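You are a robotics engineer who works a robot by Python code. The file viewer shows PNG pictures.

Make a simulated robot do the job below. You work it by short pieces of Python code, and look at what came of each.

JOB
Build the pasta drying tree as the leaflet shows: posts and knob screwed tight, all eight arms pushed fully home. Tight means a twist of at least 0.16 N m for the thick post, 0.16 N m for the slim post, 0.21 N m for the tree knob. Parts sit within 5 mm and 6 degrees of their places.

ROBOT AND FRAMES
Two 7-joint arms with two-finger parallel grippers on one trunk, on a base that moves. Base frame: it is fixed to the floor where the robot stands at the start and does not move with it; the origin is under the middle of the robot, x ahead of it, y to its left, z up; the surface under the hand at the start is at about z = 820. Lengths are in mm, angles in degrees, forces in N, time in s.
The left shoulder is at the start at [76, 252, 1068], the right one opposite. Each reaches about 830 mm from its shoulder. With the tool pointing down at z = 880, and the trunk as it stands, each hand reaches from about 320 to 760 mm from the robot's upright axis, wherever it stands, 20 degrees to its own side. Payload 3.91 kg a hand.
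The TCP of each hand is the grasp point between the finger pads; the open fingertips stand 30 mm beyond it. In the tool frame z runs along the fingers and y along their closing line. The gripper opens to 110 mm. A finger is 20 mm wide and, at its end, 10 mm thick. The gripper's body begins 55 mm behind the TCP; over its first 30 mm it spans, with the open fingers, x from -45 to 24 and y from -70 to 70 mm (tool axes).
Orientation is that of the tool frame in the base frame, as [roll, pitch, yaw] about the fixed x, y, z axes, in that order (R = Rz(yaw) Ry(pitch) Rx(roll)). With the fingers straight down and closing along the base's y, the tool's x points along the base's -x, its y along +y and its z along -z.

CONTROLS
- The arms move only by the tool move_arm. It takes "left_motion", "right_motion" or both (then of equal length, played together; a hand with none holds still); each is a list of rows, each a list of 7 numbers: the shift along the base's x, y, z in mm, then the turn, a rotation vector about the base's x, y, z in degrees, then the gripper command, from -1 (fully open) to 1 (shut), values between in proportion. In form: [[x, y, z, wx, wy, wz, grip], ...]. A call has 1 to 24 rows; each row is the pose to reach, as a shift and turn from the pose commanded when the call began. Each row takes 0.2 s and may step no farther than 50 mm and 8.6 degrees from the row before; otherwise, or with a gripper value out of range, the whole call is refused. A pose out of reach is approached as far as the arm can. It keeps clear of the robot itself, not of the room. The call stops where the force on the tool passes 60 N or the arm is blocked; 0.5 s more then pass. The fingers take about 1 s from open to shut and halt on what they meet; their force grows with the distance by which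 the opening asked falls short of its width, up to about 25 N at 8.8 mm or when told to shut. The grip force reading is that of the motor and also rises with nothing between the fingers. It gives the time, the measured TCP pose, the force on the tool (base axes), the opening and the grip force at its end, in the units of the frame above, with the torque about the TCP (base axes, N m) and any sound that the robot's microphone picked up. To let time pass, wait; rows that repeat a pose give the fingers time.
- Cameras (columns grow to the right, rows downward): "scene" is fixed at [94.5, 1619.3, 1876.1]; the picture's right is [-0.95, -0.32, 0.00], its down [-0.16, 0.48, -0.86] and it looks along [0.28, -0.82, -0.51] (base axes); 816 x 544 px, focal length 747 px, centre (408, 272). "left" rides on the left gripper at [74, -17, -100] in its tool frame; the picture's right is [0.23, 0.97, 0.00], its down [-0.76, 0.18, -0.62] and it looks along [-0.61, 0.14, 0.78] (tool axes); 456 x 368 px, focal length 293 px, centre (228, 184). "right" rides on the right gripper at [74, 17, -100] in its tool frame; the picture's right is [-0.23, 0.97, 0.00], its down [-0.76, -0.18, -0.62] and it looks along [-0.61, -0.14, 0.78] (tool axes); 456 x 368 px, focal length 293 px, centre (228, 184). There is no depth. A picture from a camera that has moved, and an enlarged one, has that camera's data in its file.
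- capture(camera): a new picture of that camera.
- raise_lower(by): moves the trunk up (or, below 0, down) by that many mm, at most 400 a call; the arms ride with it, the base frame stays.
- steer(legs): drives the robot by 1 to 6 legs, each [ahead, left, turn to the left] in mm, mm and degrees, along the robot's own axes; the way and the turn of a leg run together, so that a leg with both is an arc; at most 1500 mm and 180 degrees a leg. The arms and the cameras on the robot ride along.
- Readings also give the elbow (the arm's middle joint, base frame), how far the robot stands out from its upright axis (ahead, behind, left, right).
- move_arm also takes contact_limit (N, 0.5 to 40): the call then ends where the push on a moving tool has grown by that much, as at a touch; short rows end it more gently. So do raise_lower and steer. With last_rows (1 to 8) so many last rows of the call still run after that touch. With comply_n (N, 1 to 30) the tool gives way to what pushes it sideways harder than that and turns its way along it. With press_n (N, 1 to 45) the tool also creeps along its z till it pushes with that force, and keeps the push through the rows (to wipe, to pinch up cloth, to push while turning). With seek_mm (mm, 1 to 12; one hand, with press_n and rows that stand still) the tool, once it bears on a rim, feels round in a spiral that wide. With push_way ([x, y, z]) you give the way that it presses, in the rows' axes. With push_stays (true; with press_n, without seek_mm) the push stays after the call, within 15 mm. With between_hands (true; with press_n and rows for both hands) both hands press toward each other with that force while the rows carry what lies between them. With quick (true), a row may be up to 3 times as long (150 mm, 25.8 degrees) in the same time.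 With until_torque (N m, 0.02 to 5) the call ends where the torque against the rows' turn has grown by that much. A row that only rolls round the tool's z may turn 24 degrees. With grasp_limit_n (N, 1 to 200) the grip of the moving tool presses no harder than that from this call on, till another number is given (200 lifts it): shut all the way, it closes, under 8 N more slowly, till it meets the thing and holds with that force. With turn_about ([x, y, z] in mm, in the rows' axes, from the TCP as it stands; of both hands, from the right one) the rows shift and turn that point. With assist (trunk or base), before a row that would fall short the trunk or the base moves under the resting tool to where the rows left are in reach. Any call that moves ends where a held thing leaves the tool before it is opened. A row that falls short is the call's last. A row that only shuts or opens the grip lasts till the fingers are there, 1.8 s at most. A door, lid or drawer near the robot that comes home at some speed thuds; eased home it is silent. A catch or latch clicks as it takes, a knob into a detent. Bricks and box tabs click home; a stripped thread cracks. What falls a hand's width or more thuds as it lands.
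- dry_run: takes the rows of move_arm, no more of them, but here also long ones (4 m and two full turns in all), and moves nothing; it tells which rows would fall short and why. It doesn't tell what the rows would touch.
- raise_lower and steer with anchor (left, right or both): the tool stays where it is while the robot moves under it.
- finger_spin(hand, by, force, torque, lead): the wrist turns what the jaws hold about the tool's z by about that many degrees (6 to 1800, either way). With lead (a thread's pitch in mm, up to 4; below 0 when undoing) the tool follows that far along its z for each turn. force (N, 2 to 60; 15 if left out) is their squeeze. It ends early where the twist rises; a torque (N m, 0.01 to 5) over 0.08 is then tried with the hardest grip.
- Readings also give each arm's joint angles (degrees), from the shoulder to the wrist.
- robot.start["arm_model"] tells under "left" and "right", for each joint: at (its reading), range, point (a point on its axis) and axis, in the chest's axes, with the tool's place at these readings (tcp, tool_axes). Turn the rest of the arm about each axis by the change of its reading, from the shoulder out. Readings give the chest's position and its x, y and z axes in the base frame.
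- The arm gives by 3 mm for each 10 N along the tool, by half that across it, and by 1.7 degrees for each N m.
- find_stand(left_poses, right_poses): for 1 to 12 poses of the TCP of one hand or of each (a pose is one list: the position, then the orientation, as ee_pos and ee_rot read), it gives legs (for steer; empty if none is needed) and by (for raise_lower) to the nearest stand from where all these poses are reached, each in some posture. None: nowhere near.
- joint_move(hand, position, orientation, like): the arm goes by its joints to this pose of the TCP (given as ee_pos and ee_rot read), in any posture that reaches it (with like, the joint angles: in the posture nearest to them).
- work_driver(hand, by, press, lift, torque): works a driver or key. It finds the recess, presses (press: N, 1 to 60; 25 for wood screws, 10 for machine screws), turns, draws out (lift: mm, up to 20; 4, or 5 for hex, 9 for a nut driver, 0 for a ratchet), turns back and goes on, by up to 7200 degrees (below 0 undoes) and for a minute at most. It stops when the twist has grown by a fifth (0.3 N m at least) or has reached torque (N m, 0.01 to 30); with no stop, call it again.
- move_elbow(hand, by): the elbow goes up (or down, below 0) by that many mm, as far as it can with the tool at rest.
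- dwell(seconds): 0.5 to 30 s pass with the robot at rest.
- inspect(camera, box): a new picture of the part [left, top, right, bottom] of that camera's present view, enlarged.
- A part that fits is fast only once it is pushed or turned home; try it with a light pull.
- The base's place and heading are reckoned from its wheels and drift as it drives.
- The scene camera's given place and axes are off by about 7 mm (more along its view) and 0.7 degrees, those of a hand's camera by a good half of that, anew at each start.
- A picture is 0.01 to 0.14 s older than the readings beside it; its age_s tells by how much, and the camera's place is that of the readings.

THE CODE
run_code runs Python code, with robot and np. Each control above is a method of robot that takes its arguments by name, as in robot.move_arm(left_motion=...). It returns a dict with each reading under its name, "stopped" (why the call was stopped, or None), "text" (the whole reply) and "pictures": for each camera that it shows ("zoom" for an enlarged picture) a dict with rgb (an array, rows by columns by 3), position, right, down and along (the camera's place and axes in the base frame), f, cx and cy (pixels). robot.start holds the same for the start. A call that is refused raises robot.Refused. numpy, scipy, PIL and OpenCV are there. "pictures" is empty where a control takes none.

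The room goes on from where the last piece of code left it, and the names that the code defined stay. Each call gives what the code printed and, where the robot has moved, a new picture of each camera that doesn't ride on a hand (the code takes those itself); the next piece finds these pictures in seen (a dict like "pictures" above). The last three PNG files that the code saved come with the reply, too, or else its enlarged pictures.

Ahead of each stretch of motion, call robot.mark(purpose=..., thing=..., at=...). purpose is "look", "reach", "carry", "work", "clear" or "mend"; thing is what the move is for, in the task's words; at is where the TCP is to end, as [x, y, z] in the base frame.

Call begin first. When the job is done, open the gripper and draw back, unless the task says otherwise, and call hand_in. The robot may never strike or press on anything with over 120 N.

Request:
begin()

```text
The code runs in /workdir/runs/start0.
t: 0.0
left_ee_pos: [457.3, 217.1, 1089.0]
left_ee_rot: [180.0, 0.0, -179.9]
left_ft_force: [0.0, 0.0, -0.3]
left_ft_torque: [0.01, 0.0, 0.01]
left_grip_width: 110.0
left_grasp_force: 0.1
left_joint angles: [135.8, 43.3, -70.0, 104.9, 109.0, -115.2, 67.8]
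left_elbow: [327.2, 460.6, 1140.4]
right_ee_pos: [402.9, -157.7, 1127.2]
right_ee_rot: [180.0, -0.1, -180.0]
right_ft_force: [-0.7, -0.4, 0.0]
right_ft_torque: [0.01, -0.04, -0.01]
right_grip_width: 109.9
right_grasp_force: 0.1
right_joint angles: [141.3, 36.0, -67.4, 109.1, -61.5, 115.2, -97.3]
right_elbow: [343.2, -424.6, 1175.2]
trunk travel left (down, up): [-331.0, 183.0]
robot x, y, heading: [-0.9, 2.4, -0.1]
stands out: [506.0, 310.0, 535.0, 498.0]
chest position: [58.5, -0.7, 1078.5]
chest axes: [[0.8489, 0.0, -0.5285], [0.0, 1.0, 0.0], [0.5285, 0.0, 0.8489]]
at 0 s; pictures: scene
```

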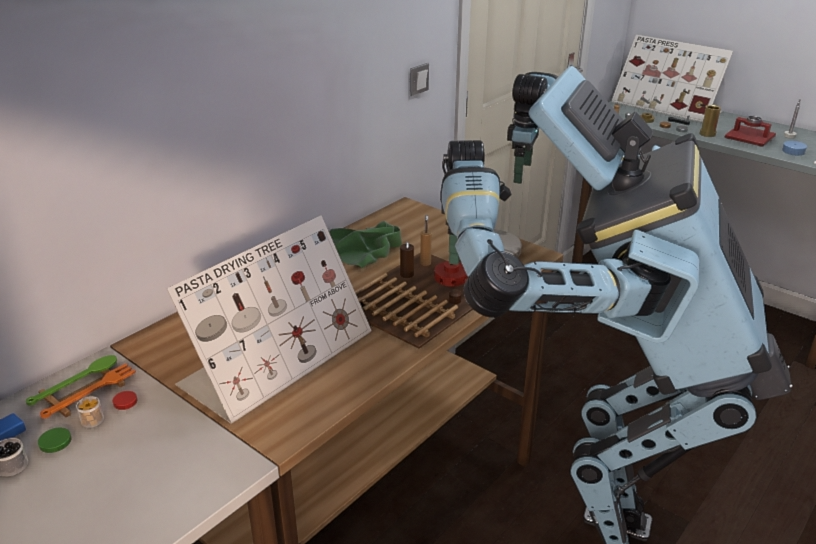

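```python
from PIL import Image
def save(p,name,scale=1):
    im=Image.fromarray(p['rgb'])
    if scale!=1: im=im.resize((int(im.width*scale),int(im.height*scale)),Image.LANCZOS)
    im.save(name)
r=robot.inspect(camera='scene',box=[160,205,380,425]); save(r['pictures']['zoom'],'a.png'); print(r['text'])
r=robot.inspect(camera='scene',box=[340,195,540,355]); save(r['pictures']['zoom'],'b.png')
print(robot.start.keys())
print(robot.start['arm_model'])
```

```text
2.47 times; it has an f, cx and cy of its own
dict_keys(['stopped', 'text', 't', 'left_ee_pos', 'left_ee_rot', 'left_ft_force', 'left_ft_torque', 'left_grip_width', 'left_grasp_force', 'left_joint angles', 'left_elbow', 'right_ee_pos', 'right_ee_rot', 'right_ft_force', 'right_ft_torque', 'right_grip_width', 'right_grasp_force', 'right_joint angles', 'right_elbow', 'trunk travel left (down, up)', 'robot x, y, heading', 'stands out', 'chest position', 'chest axes', 'pictures', 'arm_model'])
{'left': {'at': [135.77, 43.31, -69.97, 104.89, 108.97, -115.17, 67.78], 'range': [[-66.0, 170.0], [-23.0, 147.0], [-147.0, 147.0], [2.0, 144.0], [-164.0, 164.0], [-115.0, 115.0], [-172.0, 172.0]], 'point': [[20.0, 182.0, 0.0], [20.0, 252.0, 0.0], [70.7, 320.5, 52.1], [195.0, 459.8, 194.5], [217.9, 392.1, 268.5], [231.9, 217.3, 381.9], [260.9, 217.3, 335.2]], 'axis': [[0.0, -1.0, 0.0], [-0.7166, 0.0, 0.6975], [-0.5075, -0.686, -0.5214], [0.8371, -0.2492, -0.487], [-0.0669, 0.8369, -0.5432], [-0.7856, -0.3798, -0.4885], [-0.5283, 0.0007, 0.8491]], 'slides': [False, False, False, False, False, False, False], 'tcp': [332.2, 217.2, 220.6], 'tool_axes': [[-0.8491, -0.0017, -0.5283], [-0.0011, 1.0, -0.0015], [0.5283, -0.0007, -0.8491]]}, 'right': {'at': [141.35, 36.04, -67.41, 109.07, -61.5, 115.16, -97.25], 'range': [[-66.0, 170.0],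 [-23.0, 147.0], [-147.0, 147.0], [2.0, 144.0], [-164.0, 164.0], [-115.0, 115.0], [-172.0, 172.0]], 'point': [[20.0, -182.0, 0.0], [20.0, -252.0, 0.0], [70.4, -310.7, 63.0], [189.3, -425.4, 230.1], [191.4, -346.5, 295.9], [164.7, -159.0, 384.0], [193.8, -159.0, 337.3]], 'axis': [[0.0, -1.0, 0.0], [0.7809, 0.0, -0.6246], [0.505, -0.5884, 0.6314], [-0.8622, -0.3106, 0.4002], [-0.1278, 0.8978, 0.4215], [-0.8422, 0.1263, -0.5242], [0.5285, 0.0002, -0.8489]], 'slides': [False, False, False, False, False, False, False], 'tcp': [265.1, -159.0, 222.7], 'tool_axes': [[-0.8489, 0.0, -0.5285], [-0.0001, 1.0, 0.0002], [0.5285, 0.0002, -0.8489]]}}
at 0 s; pictures: a.png, b.png
```

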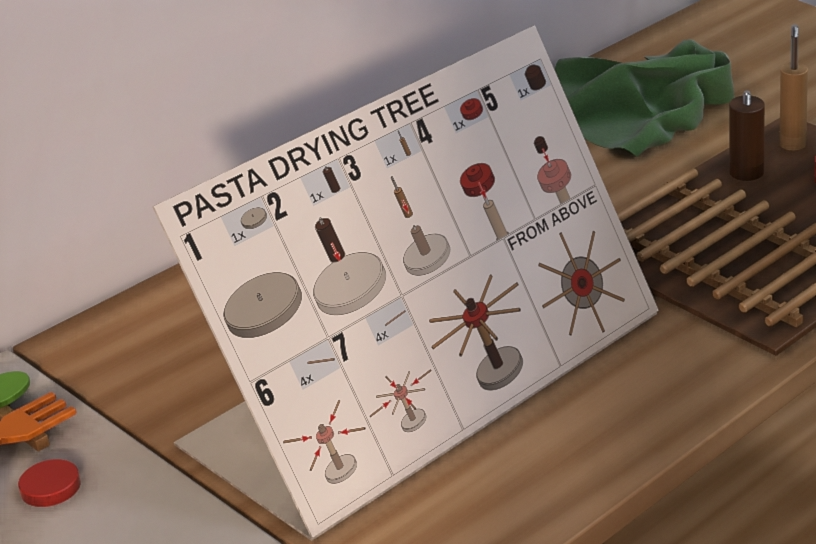

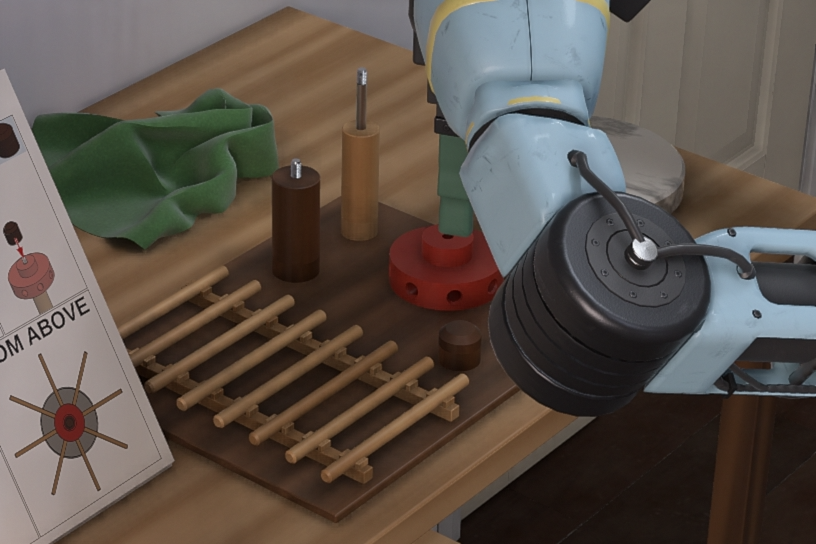

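```python
L0=robot.capture(camera='left')['pictures']['left']; R0=robot.capture(camera='right')['pictures']['right']
save(L0,'l.png',2); save(R0,'r.png',2)
for p in (L0,R0): print({k:v for k,v in p.items() if k!='rgb'})
```

```text
{'position': array([ 383.5,  198.2, 1191.4]), 'right': array([-2.279e-01,  9.736e-01, -6.000e-04]), 'down': array([0.7605, 0.1784, 0.6243]), 'along': array([ 0.608 ,  0.1418, -0.7812]), 'f': 292.8, 'cx': 228.0, 'cy': 184.0, 'age_s': 0.028}
{'position': array([ 327.4, -140.7, 1228.4]), 'right': array([0.228 , 0.9736, 0.0014]), 'down': array([ 0.7623, -0.1793,  0.6218]), 'along': array([ 0.6057, -0.1407, -0.7832]), 'f': 292.8, 'cx': 228.0, 'cy': 184.0, 'age_s': 0.043}
at 0 s; pictures: l.png, r.png
```

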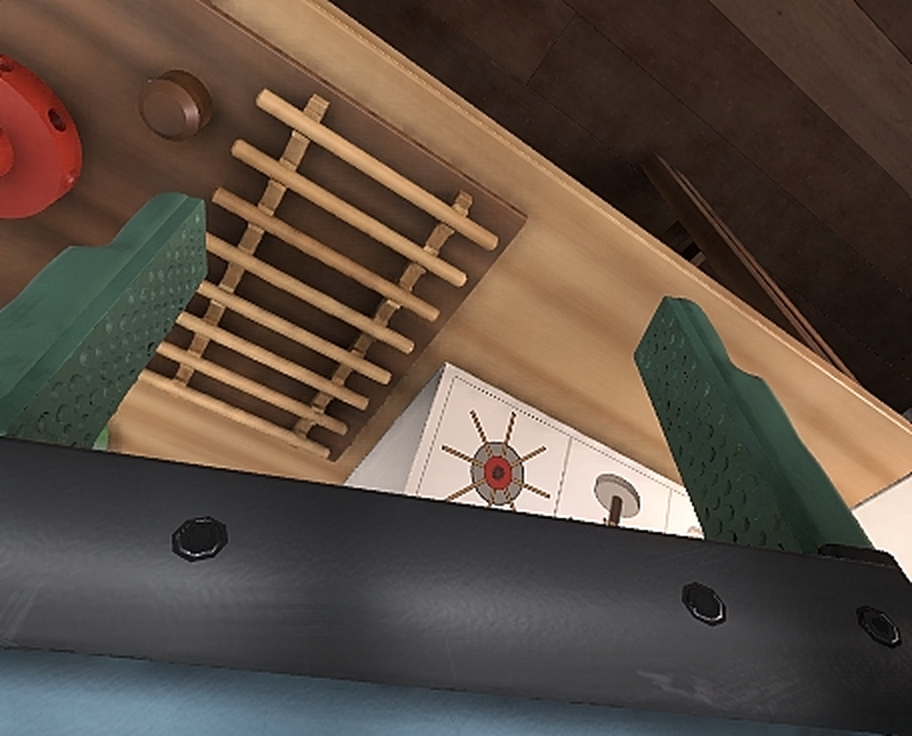

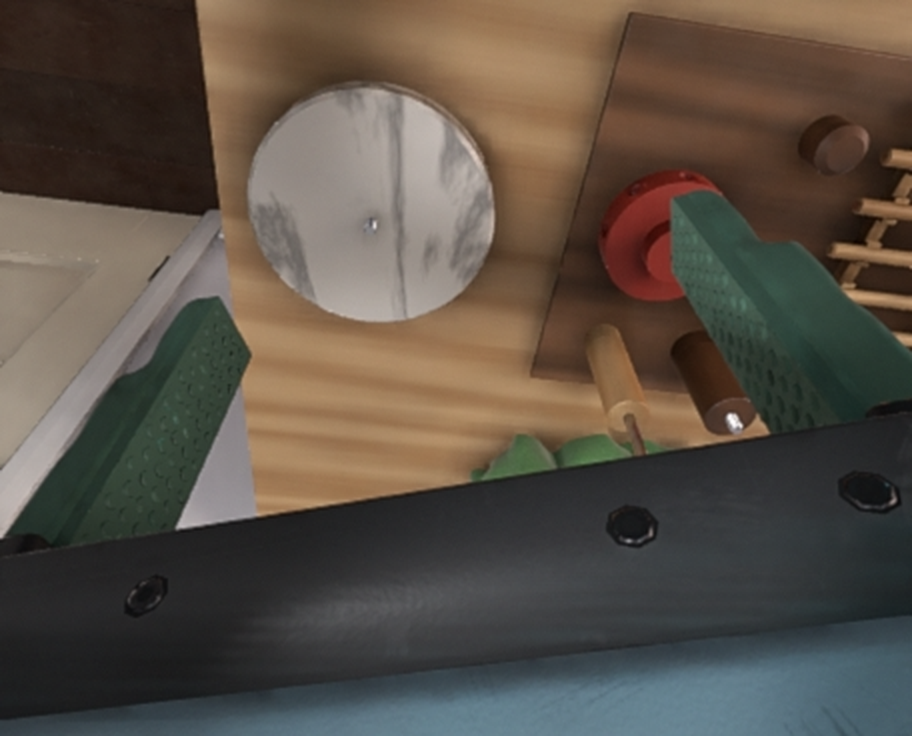

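```python
for n,b in (('a',[180,265,300,360]),('b',[255,220,345,320]),('c',[215,300,365,420])):
    r=robot.inspect(camera='scene',box=b); save(r['pictures']['zoom'],n+'.png',1.4); print(r['text'], r['pictures']['zoom']['rgb'].shape)
```

```text
5.73 times; it has an f, cx and cy of its own (544, 816, 3)
5.44 times; it has an f, cx and cy of its own (544, 816, 3)
4.53 times; it has an f, cx and cy of its own (544, 816, 3)
at 0 s; pictures: a.png, b.png, c.png
```

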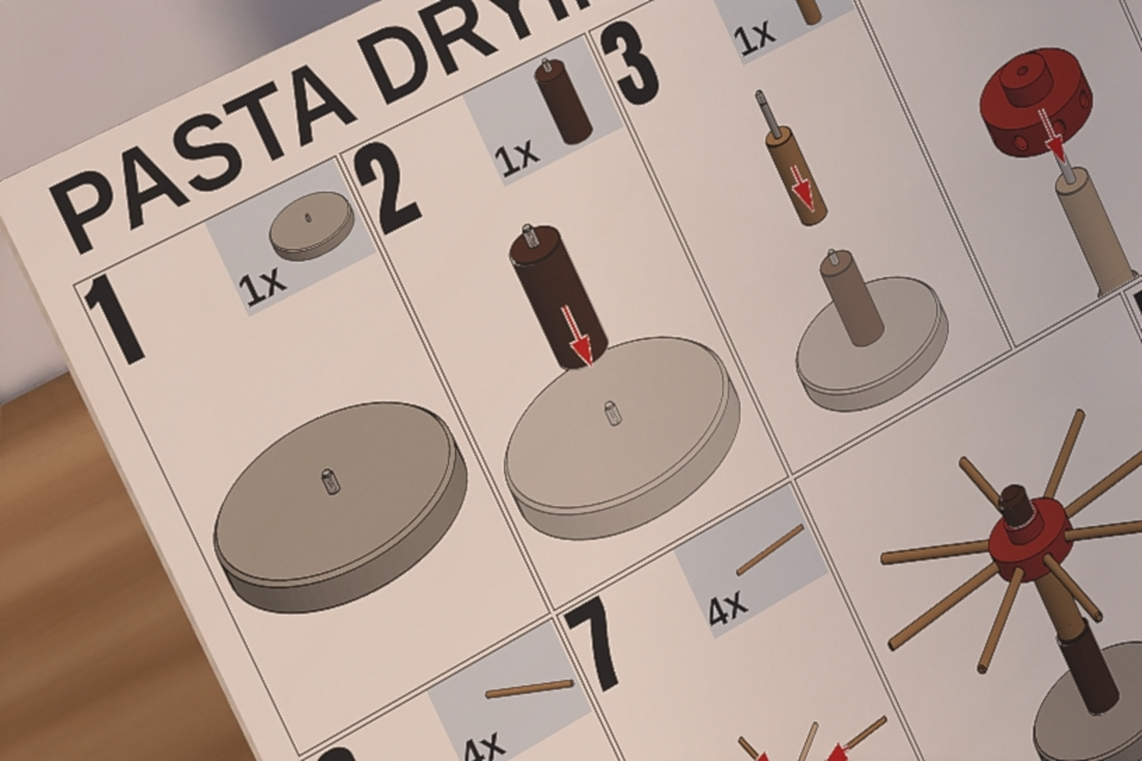

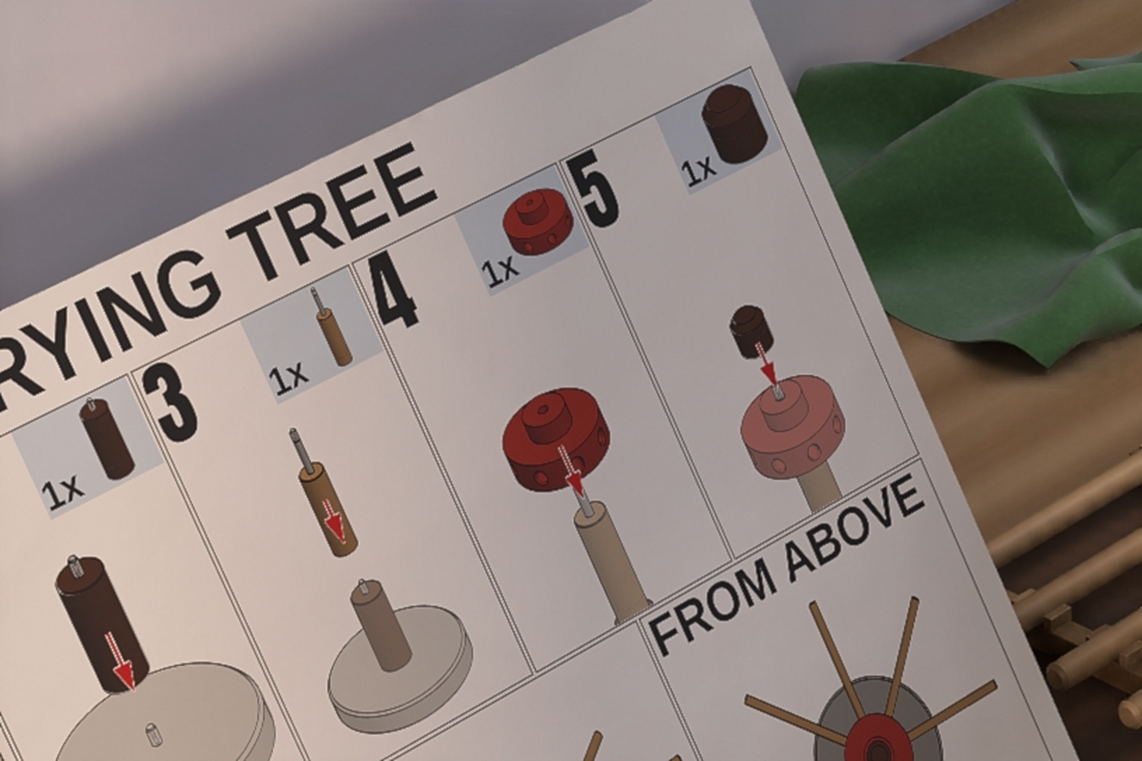

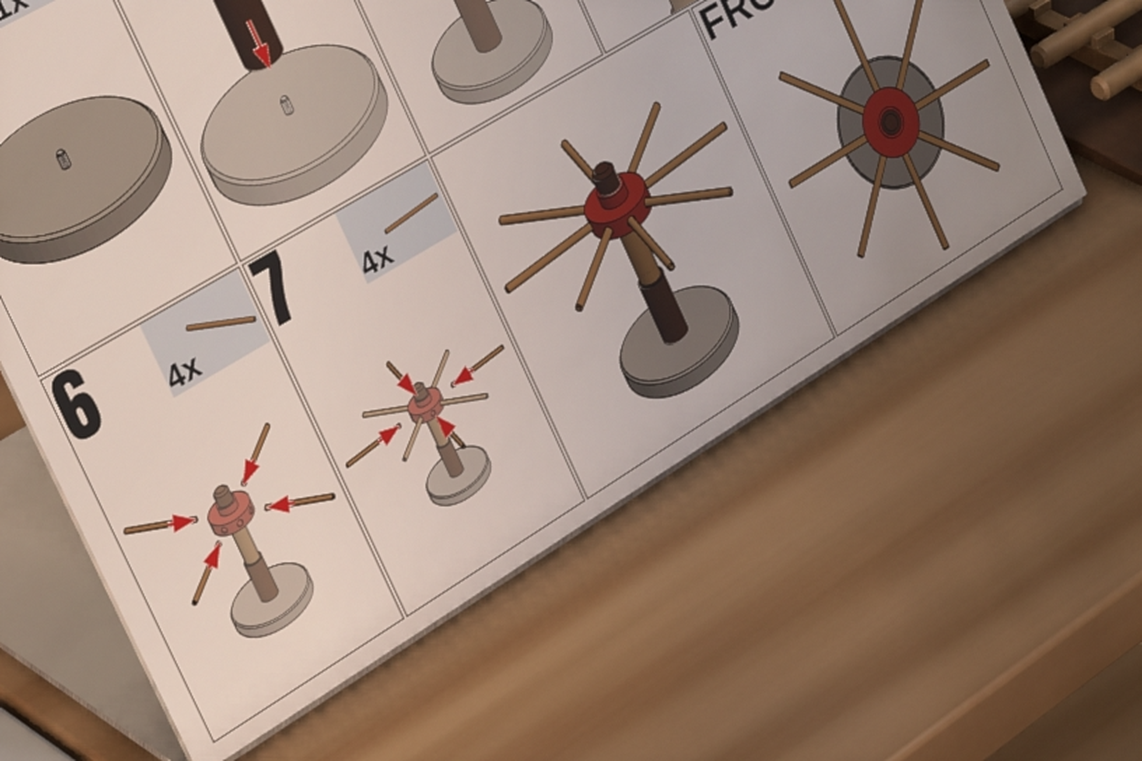

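```python
Z={}
def zoom(cam,box,name,scale=1):
    r=robot.inspect(camera=cam,box=box); p=r['pictures']['zoom']; Z[name]=p; save(p,name+'.png',scale); 
    print(name,r['text'],p['rgb'].shape,p['f'],p['cx'],p['cy']); return p
zoom('right',[110,30,260,170],'r1',2)
zoom('right',[280,40,456,240],'r2',2)
zoom('left',[50,20,270,240],'l1',2);
```

```text
r1 2.63 times; it has an f, cx and cy of its own (368, 456, 3) 769.7 341.0 404.8
r2 1.84 times; it has an f, cx and cy of its own (368, 456, 3) 538.8 36.5 265.0
l1 1.67 times; it has an f, cx and cy of its own (368, 456, 3) 489.8 341.7 274.3
at 0 s; pictures: r1.png, r2.png, l1.png
```

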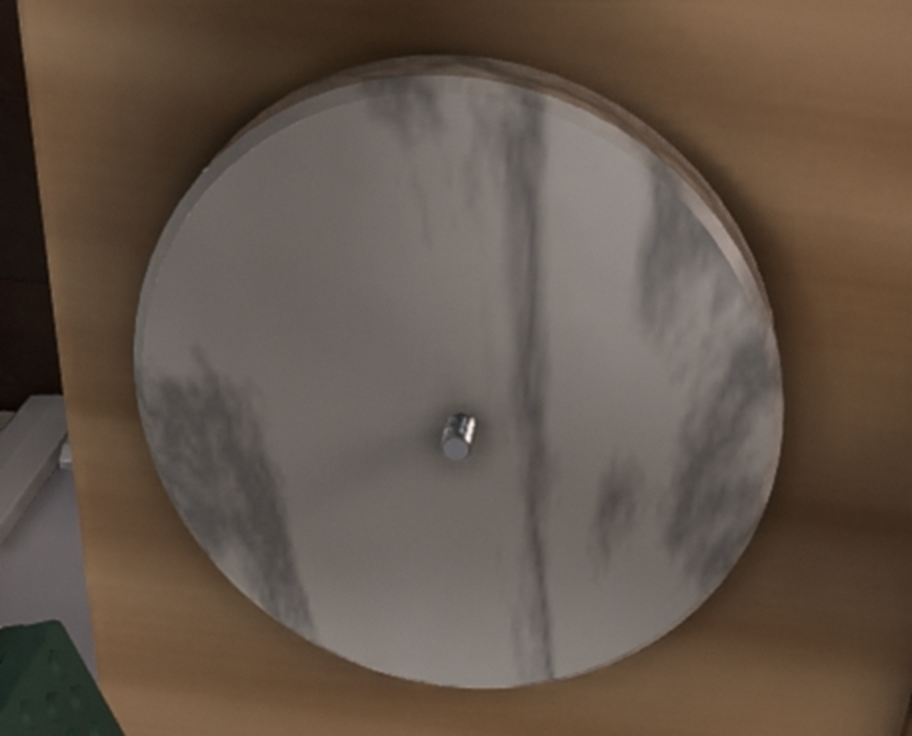

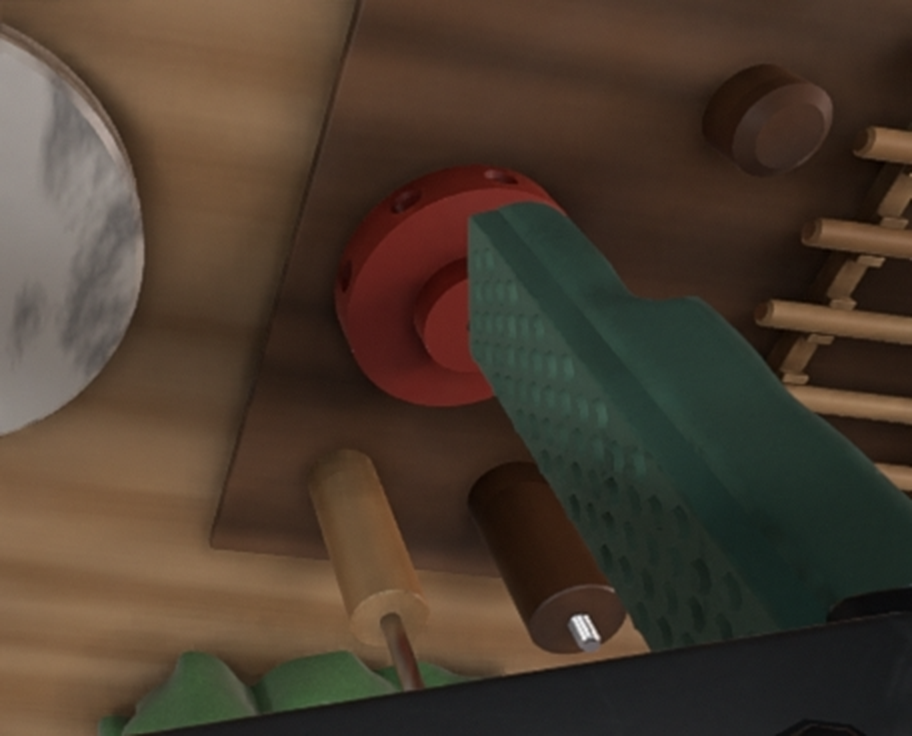

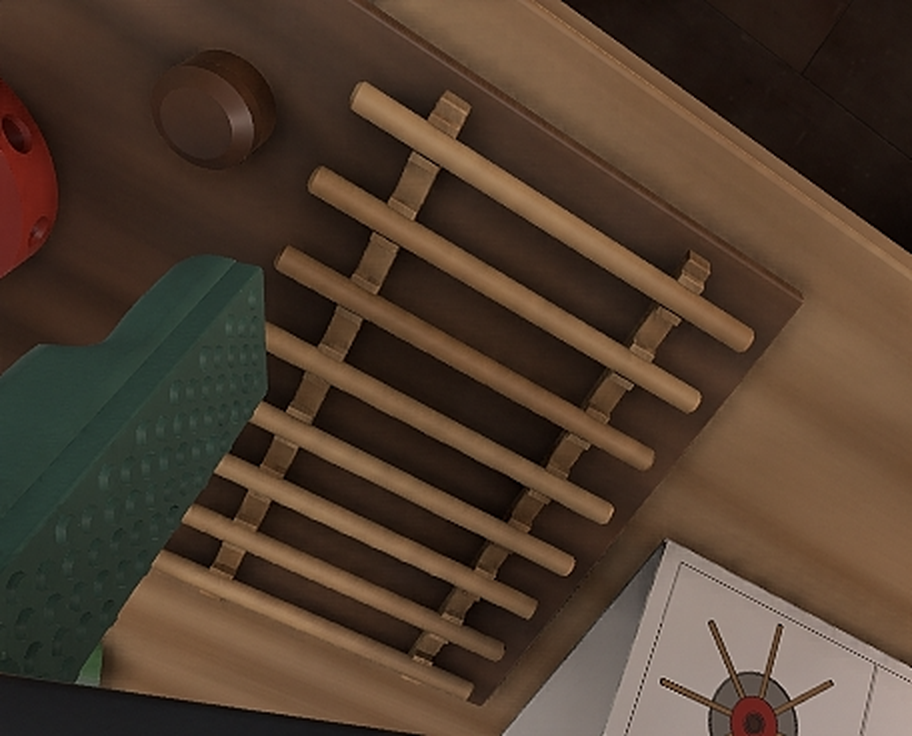

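```python
zoom('scene',[385,205,521,296],'s1',1.5)
zoom('scene',[350,260,486,351],'s2',1.5)
zoom('left',[0,0,130,120],'l2',2);
```

```text
s1 5.98 times; it has an f, cx and cy of its own (544, 816, 3) 4467.5 139.0 400.5
s2 5.98 times; it has an f, cx and cy of its own (544, 816, 3) 4467.5 348.2 71.7
l2 3.07 times; it has an f, cx and cy of its own (368, 456, 3) 898.0 699.2 564.3
at 0 s; pictures: s1.png, s2.png, l2.png
```

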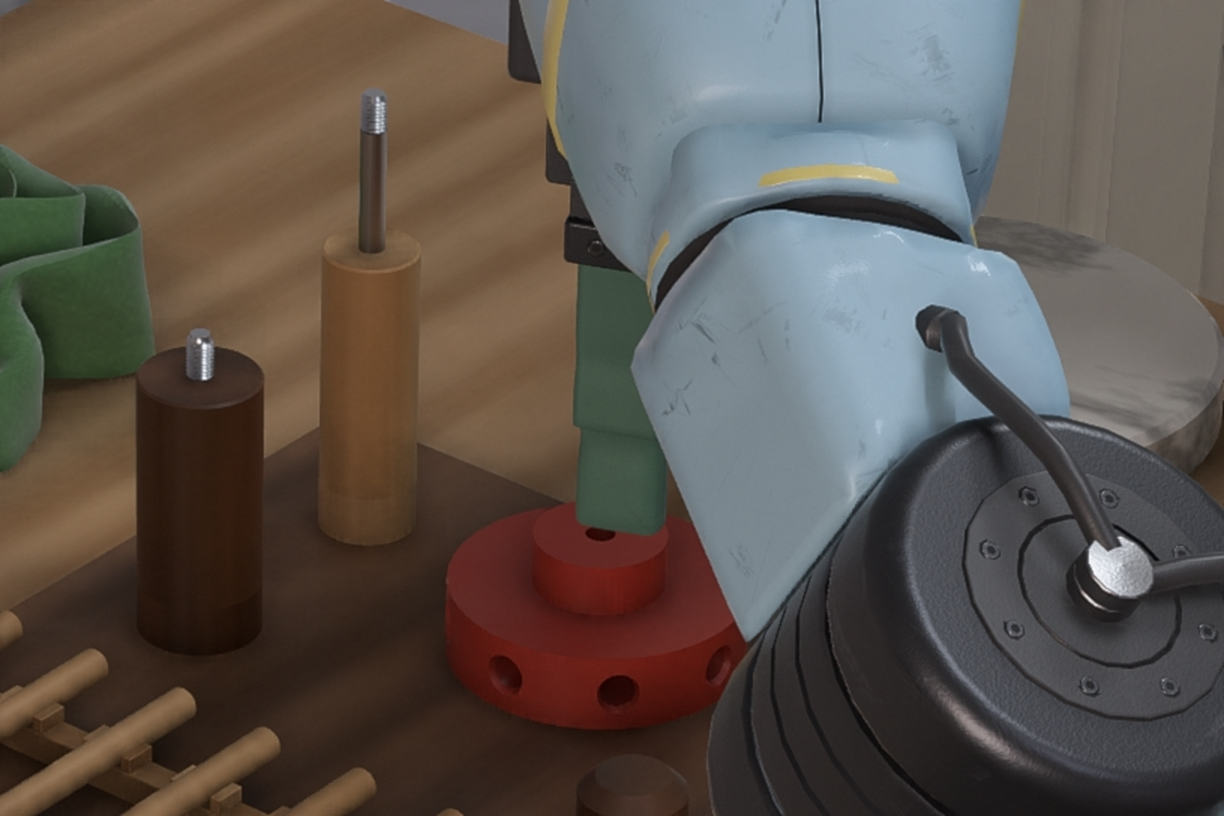

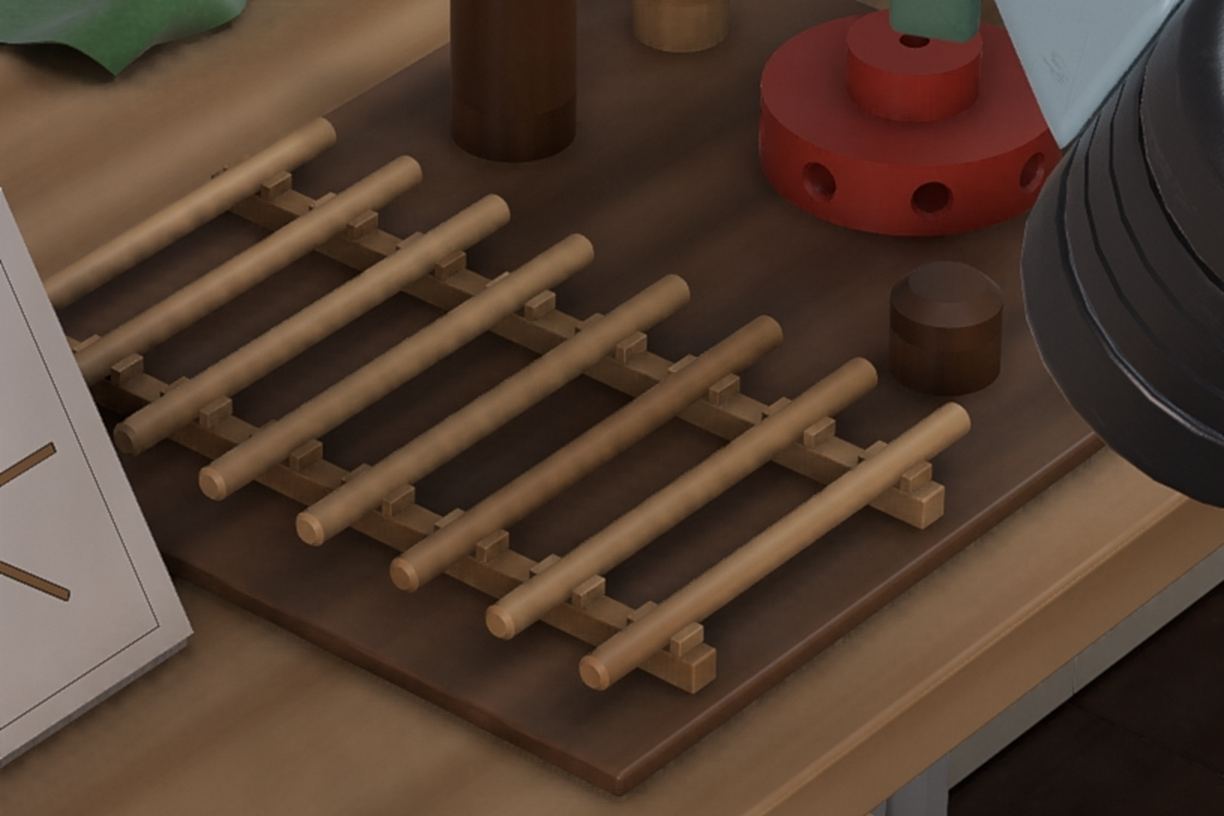

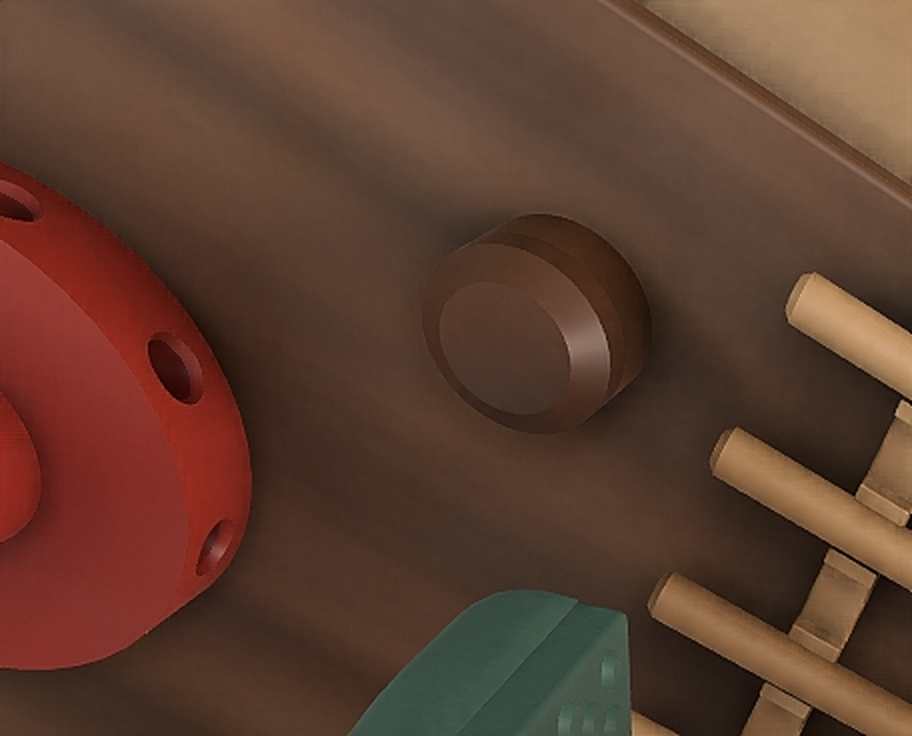

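```python
def ray(p,u,v,s=1):
    u=u/s; v=v/s
    d=np.array(p['along'])+np.array(p['right'])*(u-p['cx'])/p['f']+np.array(p['down'])*(v-p['cy'])/p['f']
    return np.array(p['position'],float), d/np.linalg.norm(d)
def onz(p,u,v,z,s=1):
    o,d=ray(p,u,v,s); return o+d*(z-o[2])/d[2]
def proj(p,X,s=1):
    X=np.array(X,float)-np.array(p['position']); z=X@np.array(p['along'])
    return np.stack([(p['cx']+p['f']*(X@np.array(p['right']))/z)*s,(p['cy']+p['f']*(X@np.array(p['down']))/z)*s],-1)
def tri(rays):
    A=np.zeros((3,3));b=np.zeros(3)
    for o,d in rays:
        M=np.eye(3)-np.outer(d,d);A+=M;b+=M@o
    X=np.linalg.solve(A,b)
    return X,[round(float(np.linalg.norm(np.cross(X-o,d))),1) for o,d in rays]
np.set_printoptions(precision=2,suppress=True)
kl,kr,ks=ray(Z['l2'],505,348,2),ray(Z['r2'],788,133,2),ray(Z['s2'],946,279,1.5)
print('knob',tri([kl,kr]),tri([kl,kr,ks]))
print('thick stud',tri([ray(Z['s1'],200,333,1.5),ray(Z['r2'],590,644,2)]))
print('thick top',tri([ray(Z['s1'],200,377,1.5),ray(Z['r2'],578,619,2)]))
print('slim top',tri([ray(Z['s1'],372,250,1.5),ray(Z['r2'],390,618,2)]))
print('mat corner',tri([ray(Z['s2'],620,783,1.5),ray(Z['l1'],803,297,2)]))
for a,b in zip([(593,673),(499,623),(403,574),(309,528),(212,484),(125,439)],[(748,341),(696,402),(650,461),(610,514),(571,566),(533,609)]):
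    print('armB',tri([ray(Z['s2'],*a,1.5),ray(Z['l1'],*b,2)]))
for a,b in zip([(862,142),(810,233),(763,314)],[(797,297),(720,451),(657,595)]):
    print('armA',tri([ray(Z['r2'],*a,2),ray(Z['l2'],*b,2)]))
for z in (840,850,860):
    print('stud',onz(Z['r1'],455,448,z+12,2),onz(Z['r1'],461,425,z,2),[onz(Z['r1'],*q,z,2) for q in ((135,360),(783,400),(480,688),(440,73))])
print('table edge', [onz(R0,*q,820,2) for q in ((197,0),(256,515))], [onz(L0,*q,820,2) for q in ((330,0),(880,405))])
print('mat',[onz(R0,*q,824,2) for q in ((630,13),(531,377))],[onz(L0,*q,824,2) for q in ((527,216),(335,462))])
print('leaflet',onz(L0,446,363,820,2))
```

```text
knob (array([503.26,  67.06, 861.21]), [2.7, 2.7]) (array([498.96,  64.56, 874.73]), [7.3, 6.0, 6.1])
thick stud (array([650.99, -18.85, 946.79]), [7.4, 7.4])
thick top (array([650.92, -18.24, 932.92]), [7.0, 7.0])
slim top (array([621.18, -90.15, 945.02]), [6.6, 6.6])
mat corner (array([524.91, 276.79, 847.27]), [0.7, 0.7])
armB (array([538.3 , 258.12, 866.28]), [1.0, 1.0])
armB (array([567.92, 245.62, 866.64]), [1.8, 1.8])
armB (array([598.45, 234.01, 867.35]), [2.4, 2.4])
armB (array([628.59, 223.17, 867.76]), [3.3, 3.3])
armB (array([660.79, 211.77, 867.33]), [3.7, 3.7])
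armB (array([690.98, 198.92, 866.74]), [4.4, 4.4])
armA (array([506.71, 106.38, 837.61]), [13.0, 13.0])
armA (array([538.  ,  92.85, 839.34]), [12.7, 12.7])
armA (array([570.08,  80.38, 839.46]), [12.0, 12.0])
stud [ 486.56 -238.76  852.  ] [ 485.66 -238.21  840.  ] [array([ 448.93, -315.44,  840.  ]), array([ 498.49, -152.62,  840.  ]), array([ 567.94, -259.34,  840.  ]), array([ 401.09, -215.42,  840.  ])]
stud [ 482.33 -236.16  862.  ] [ 481.59 -235.7   850.  ] [array([ 445.8 , -310.94,  850.  ]), array([ 494.08, -152.31,  850.  ]), array([ 561.74, -256.28,  850.  ]), array([ 399.2, -213.5,  850. ])]
stud [ 478.1  -233.55  872.  ] [ 477.51 -233.19  860.  ] [array([ 442.67, -306.44,  860.  ]), array([ 489.68, -152.01,  860.  ]), array([ 555.55, -253.23,  860.  ]), array([ 397.3 , -211.57,  860.  ])]
table edge [array([ 336.38, -300.17,  820.  ]), array([ 795.41, -477.93,  820.  ])] [array([440.2 , 141.29, 820.  ]), array([629.22, 627.55, 820.  ])]
mat [array([401.09, -50.99, 824.  ]), array([ 665.48, -150.51,  824.  ])] [array([532.66, 281.37, 824.  ]), array([802.86, 181.62, 824.  ])]
leaflet [669.37 256.59 820.  ]
at 0 s; pictures: none, as the robot has not moved
```

```python
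from scipy.spatial.transform import Rotation as Rot
S=robot.start
def Rm(rpy): return Rot.from_euler('xyz',rpy,degrees=True).as_matrix()
print({k:v for k,v in S['pictures']['scene'].items() if k!='rgb'})
np.set_printoptions(precision=4,suppress=True)
for h,p in (('left',L0),('right',R0)):
    R=Rm(S[h+'_ee_rot']);t=np.array(S[h+'_ee_pos'])
    print(S[h+'_ee_pos'],S[h+'_ee_rot'])
    print(h,R.T@(p['position']-t),R.T@p['right'],R.T@p['down'],R.T@p['along'])
np.set_printoptions(precision=2,suppress=True)
r=robot.capture(camera='right'); print(r.keys(), r['text'])
from PIL import ImageDraw
def zc(cam,u,v,name,mag=6):
    W,H=(816,544) if cam=='scene' else (456,368)
    w,h=W/mag,H/mag
    l=int(round(min(max(u-w/2,0),W-w)));t=int(round(min(max(v-h/2,0),H-h)))
    r=robot.inspect(camera=cam,box=[l,t,min(W,int(round(l+w))),min(H,int(round(t+h)))]);p=r['pictures']['zoom'];p['cam']=cam;Z[name]=p;return p
for k,p in Z.items(): p['cam']={'r':'right','l':'left','s':'scene'}[k[0]]
def sheet(names,fn,cols=3,s=1):
    ims=[Image.fromarray(Z[n]['rgb']) for n in names]
    w,h=int(ims[0].width*s),int(ims[0].height*s); rows=(len(ims)+cols-1)//cols
    out=Image.new('RGB',(w*cols,h*rows))
    for i,im in enumerate(ims):
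        im=im.resize((w,h),Image.LANCZOS); d=ImageDraw.Draw(im); d.text((3,3),names[i],fill=(255,255,0))
        out.paste(im,((i%cols)*w,(i//cols)*h))
    out.save(fn)
zc('right',105,170,'rfa');zc('right',350,120,'rfb');zc('right',186,112,'rstud')
zc('left',90,120,'lfa');zc('left',335,170,'lfb');zc('right',430,100,'rarm')
sheet(['rfa','rfb','rstud','lfa','lfb','rarm'],'a.png')
```

```text
{'position': array([  94.5, 1619.3, 1876.1]), 'right': array([-0.95, -0.32,  0.  ]), 'down': array([-0.16,  0.48, -0.86]), 'along': array([ 0.28, -0.82, -0.51]), 'f': 747.3, 'cx': 408.0, 'cy': 272.0, 'age_s': 0.036}
[457.3, 217.1, 1089.0] [180.0, 0.0, -179.9]
left [  73.8329  -18.7712 -102.4   ] [0.2262 0.974  0.0006] [-0.7608  0.1771 -0.6243] [-0.6082  0.1407  0.7812]
[402.9, -157.7, 1127.2] [180.0, -0.1, -180.0]
right [  75.6765   17.     -101.0681] [-0.228   0.9736 -0.0018] [-0.7612 -0.1793 -0.6231] [-0.6071 -0.1407  0.7821]
dict_keys(['stopped', 'text', 'taken', 'pictures']) taken
at 0 s; pictures: a.png
```

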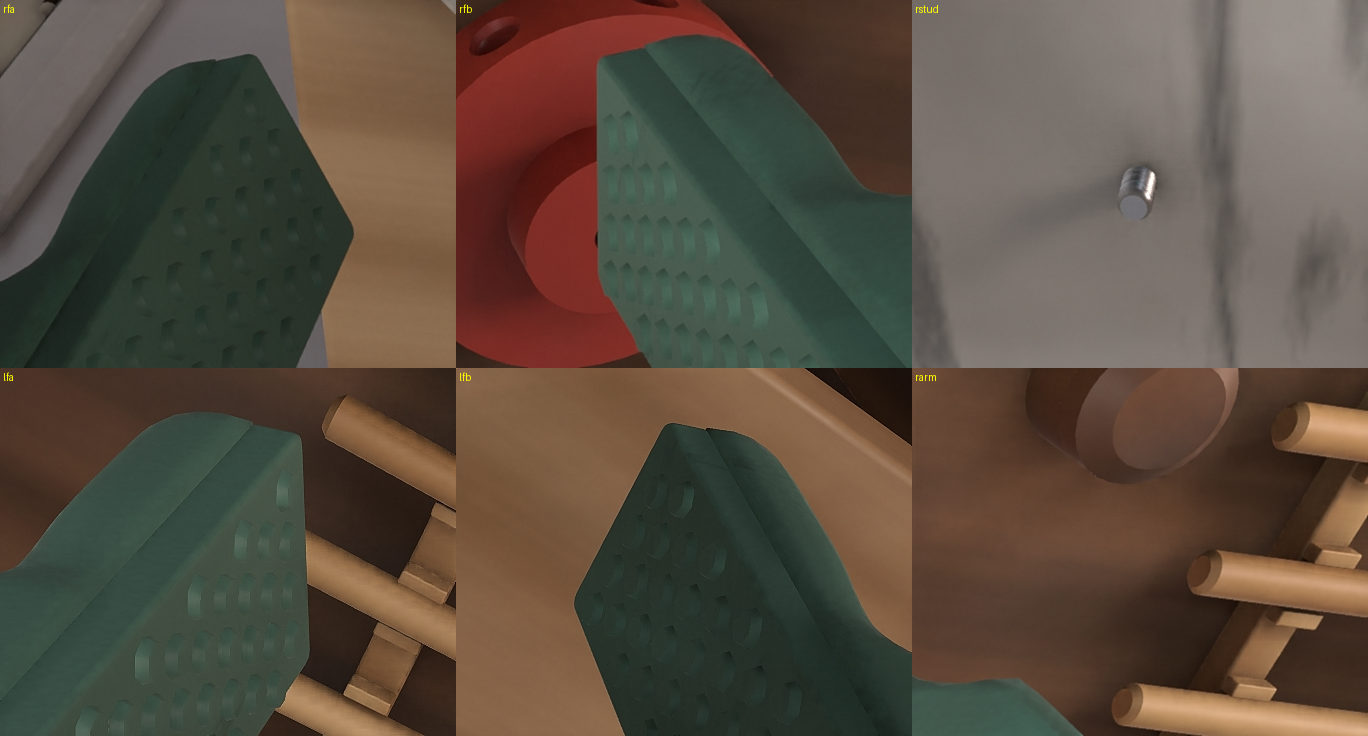

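```python
for h,ns in (('right',['rfa','rfb']),('left',['lfa','lfb'])):
    R=Rm(S[h+'_ee_rot']);t=np.array(S[h+'_ee_pos'])
    for n,y in zip(ns,(-55,55)):
        print(n,[proj(Z[n],t+R@np.array([x,y,30])) for x in (10,-10)])
def down(yaw):  # yaw: azimuth toward which the hand camera looks (tool -x)
    return Rm([180,0,yaw+180])
cur={h:(np.array(S[h+'_ee_pos'],float),Rm(S[h+'_ee_rot'])) for h in ('left','right')}
def row(h,p,R,g):
    p0,R0_=cur[h]
    return [*(np.array(p,float)-p0),*np.degrees(Rot.from_matrix(R@R0_.T).as_rotvec()),g]
def dry(h,poses):
    rows=[[float(x) for x in row(h,p,R,-1)] for p,R in poses]
    try: return robot.dry_run(**{h+'_motion':rows})['text']
    except Exception as e: return str(e)
for y in (0,20):
    print(dry('right',[([645,-20,1030],down(y)),([645,-20,915],down(y)),([645,-20,1030],down(y)),([483,-237,980],down(y))]))
print(dry('right',[([483,-237,1170],down(0))]))
print(dry('right',[([620,-90,1060],down(0)),([620,-90,940],down(0)),([620,-90,1090],down(0)),([500,65,875],down(0))]))
```

```text
rfa [array([328.23,  54.78]), array([423.92, 233.18])]
rfb [array([159.31,  77.48]), array([159.04, 296.96])]
lfa [array([420.03,  52.09]), array([418.61, 273.41])]
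lfb [array([247.79,  28.93]), array([150.71, 209.02])]
every row is in reach
every row is in reach
every row is in reach
every row is in reach
at 0 s; pictures: scene
```

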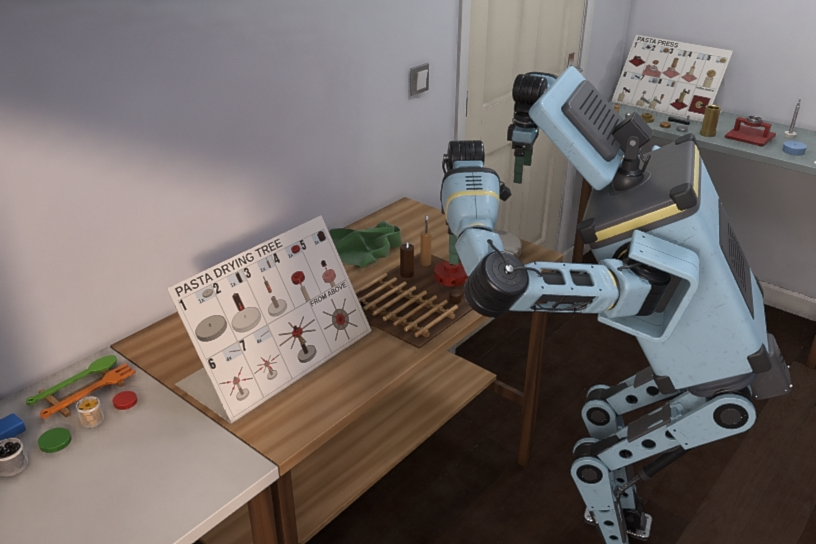

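```python
state=dict(S); grip={'left':-1.0,'right':-1.0}
def G(w): return float(np.clip(1-2*w/110,-1,1))
LOG=[]
def upd(r,show=True,hs=('left','right')):
    state.update(r); LOG.append({k:v for k,v in r.items() if k!='pictures'})
    for h in ('left','right'):
        if h+'_ee_pos' in r: cur[h]=(np.array(r[h+'_ee_pos'],float),Rm(r[h+'_ee_rot']))
    if show: print(r['text'])
    return r
def tag(p,cam):
    p['cam']=cam
    if cam!='scene': p['tcp']=(cur[cam][0].copy(),cur[cam][1].copy())
    return p
for k,p in Z.items(): tag(p,p['cam'])
_zc=zc
def zc(cam,u,v,name,mag=6): return tag(_zc(cam,u,v,name,mag),cam)
def cap(cam,name):
    Z[name]=tag(robot.capture(camera=cam)['pictures'][cam],cam); return Z[name]
def zat(cam,X,name,mag=6):
    p=robot.capture(camera=cam)['pictures'][cam]; u,v=proj(p,X); return zc(cam,u,v,name,mag)
def path(h,wps,v=40,w=7.5,n=None,ease=True):
    """wps: list of (pos,R,grip). Rows along the polyline, eased at both ends."""
    P=[(cur[h][0],cur[h][1],grip[h])]+[(np.array(p,float),R,g) for p,R,g in wps]
    rv=[Rot.from_matrix(b[1]@a[1].T).as_rotvec() for a,b in zip(P,P[1:])]
    L=[max(np.linalg.norm(b[0]-a[0])/v,np.degrees(np.linalg.norm(q))/w,1e-3) for a,b,q in zip(P,P[1:],rv)]
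    C=np.r_[0,np.cumsum(L)];T=C[-1]
    if n is None: n=int(np.ceil(T+(1 if ease else 0)))
    wt=np.ones(n)
    if ease and n>2: wt[0]=wt[-1]=0.5
    ss=np.cumsum(wt)/wt.sum()*T; rows=[]
    for s in ss:
        i=int(min(np.searchsorted(C,s-1e-9)-1,len(L)-1)); i=max(i,0); f=min((s-C[i])/L[i],1)
        p=P[i][0]*(1-f)+P[i+1][0]*f; R=Rot.from_rotvec(rv[i]*f).as_matrix()@P[i][1]; g=P[i][2]*(1-f)+P[i+1][2]*f
        rows.append([float(x) for x in row(h,p,R,float(np.clip(g,-1,1)))])
    return rows
def mv(h,rows,show=True,**kw):
    r=robot.move_arm(**{h+'_motion':rows},**kw); grip[h]=rows[-1][6]; return upd(r,show)
def go(h,wps,v=40,w=7.5,n=None,show=True,**kw): return mv(h,path(h,wps,v,w,n),show,**kw)
# more pictures from the start pose for the mount fit
cap('right','R0');cap('left','L0');cap('scene','S0')
zc('right',419,73,'R0knob');zc('right',366,208,'R0thick');zc('right',315,208,'R0slim');zc('right',265,188,'R0matfar');zc('right',315,8,'R0matnear');zc('right',325,105,'R0hub')
robot.mark(purpose='reach',thing='thick post',at=[645,-20,925])
r=go('right',[([640,-25,1040],down(25),-1)])
print(r['pictures'].keys())
p=cap('right','R1');save(p,'a.png',2)
t,R=cur['right'];print(R.T@(p['position']-t),R.T@p['right'],R.T@p['along'])
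sheet(['R0knob','R0thick','R0slim','R0matfar','R0matnear','R0hub'],'b.png')
```

```text
t: 2.3
left_ee_pos: [457.2, 216.6, 1089.2]
left_ee_rot: [180.0, 0.0, -179.9]
left_ft_force: [0.2, 0.1, -0.5]
left_ft_torque: [0.01, 0.01, 0.02]
left_grip_width: 110.0
left_grasp_force: 0.0
left_joint angles: [135.7, 43.3, -70.0, 104.9, 108.9, -115.1, 67.8]
left_elbow: [327.2, 460.6, 1140.4]
right_ee_pos: [639.1, -27.7, 1039.5]
right_ee_rot: [179.9, 0.1, -155.0]
right_ft_force: [-0.7, 0.7, -0.3]
right_ft_torque: [0.06, 0.0, 0.01]
right_grip_width: 109.9
right_grasp_force: 0.0
right_joint angles: [138.2, -3.8, -90.9, 35.8, -78.7, 101.9, -164.4]
right_elbow: [394.4, -200.8, 1160.6]
right joints allow a turn about the tool's z of: [340.0, 0.0]
trunk travel left (down, up): [-331.0, 183.0]
robot x, y, heading: [-0.9, 2.4, -0.1]
stands out: [692.0, 310.0, 534.0, 311.0]
chest position: [58.3, -1.0, 1078.9]
chest axes: [[0.8491, 0.0001, -0.5282], [0.0001, 1.0, 0.0003], [0.5282, -0.0003, 0.8491]]
dict_keys([])
[  73.9    17.84 -101.9 ] [-0.23  0.97 -0.  ] [-0.61 -0.14  0.78]
at 2 s; pictures: scene, a.png, b.png
```

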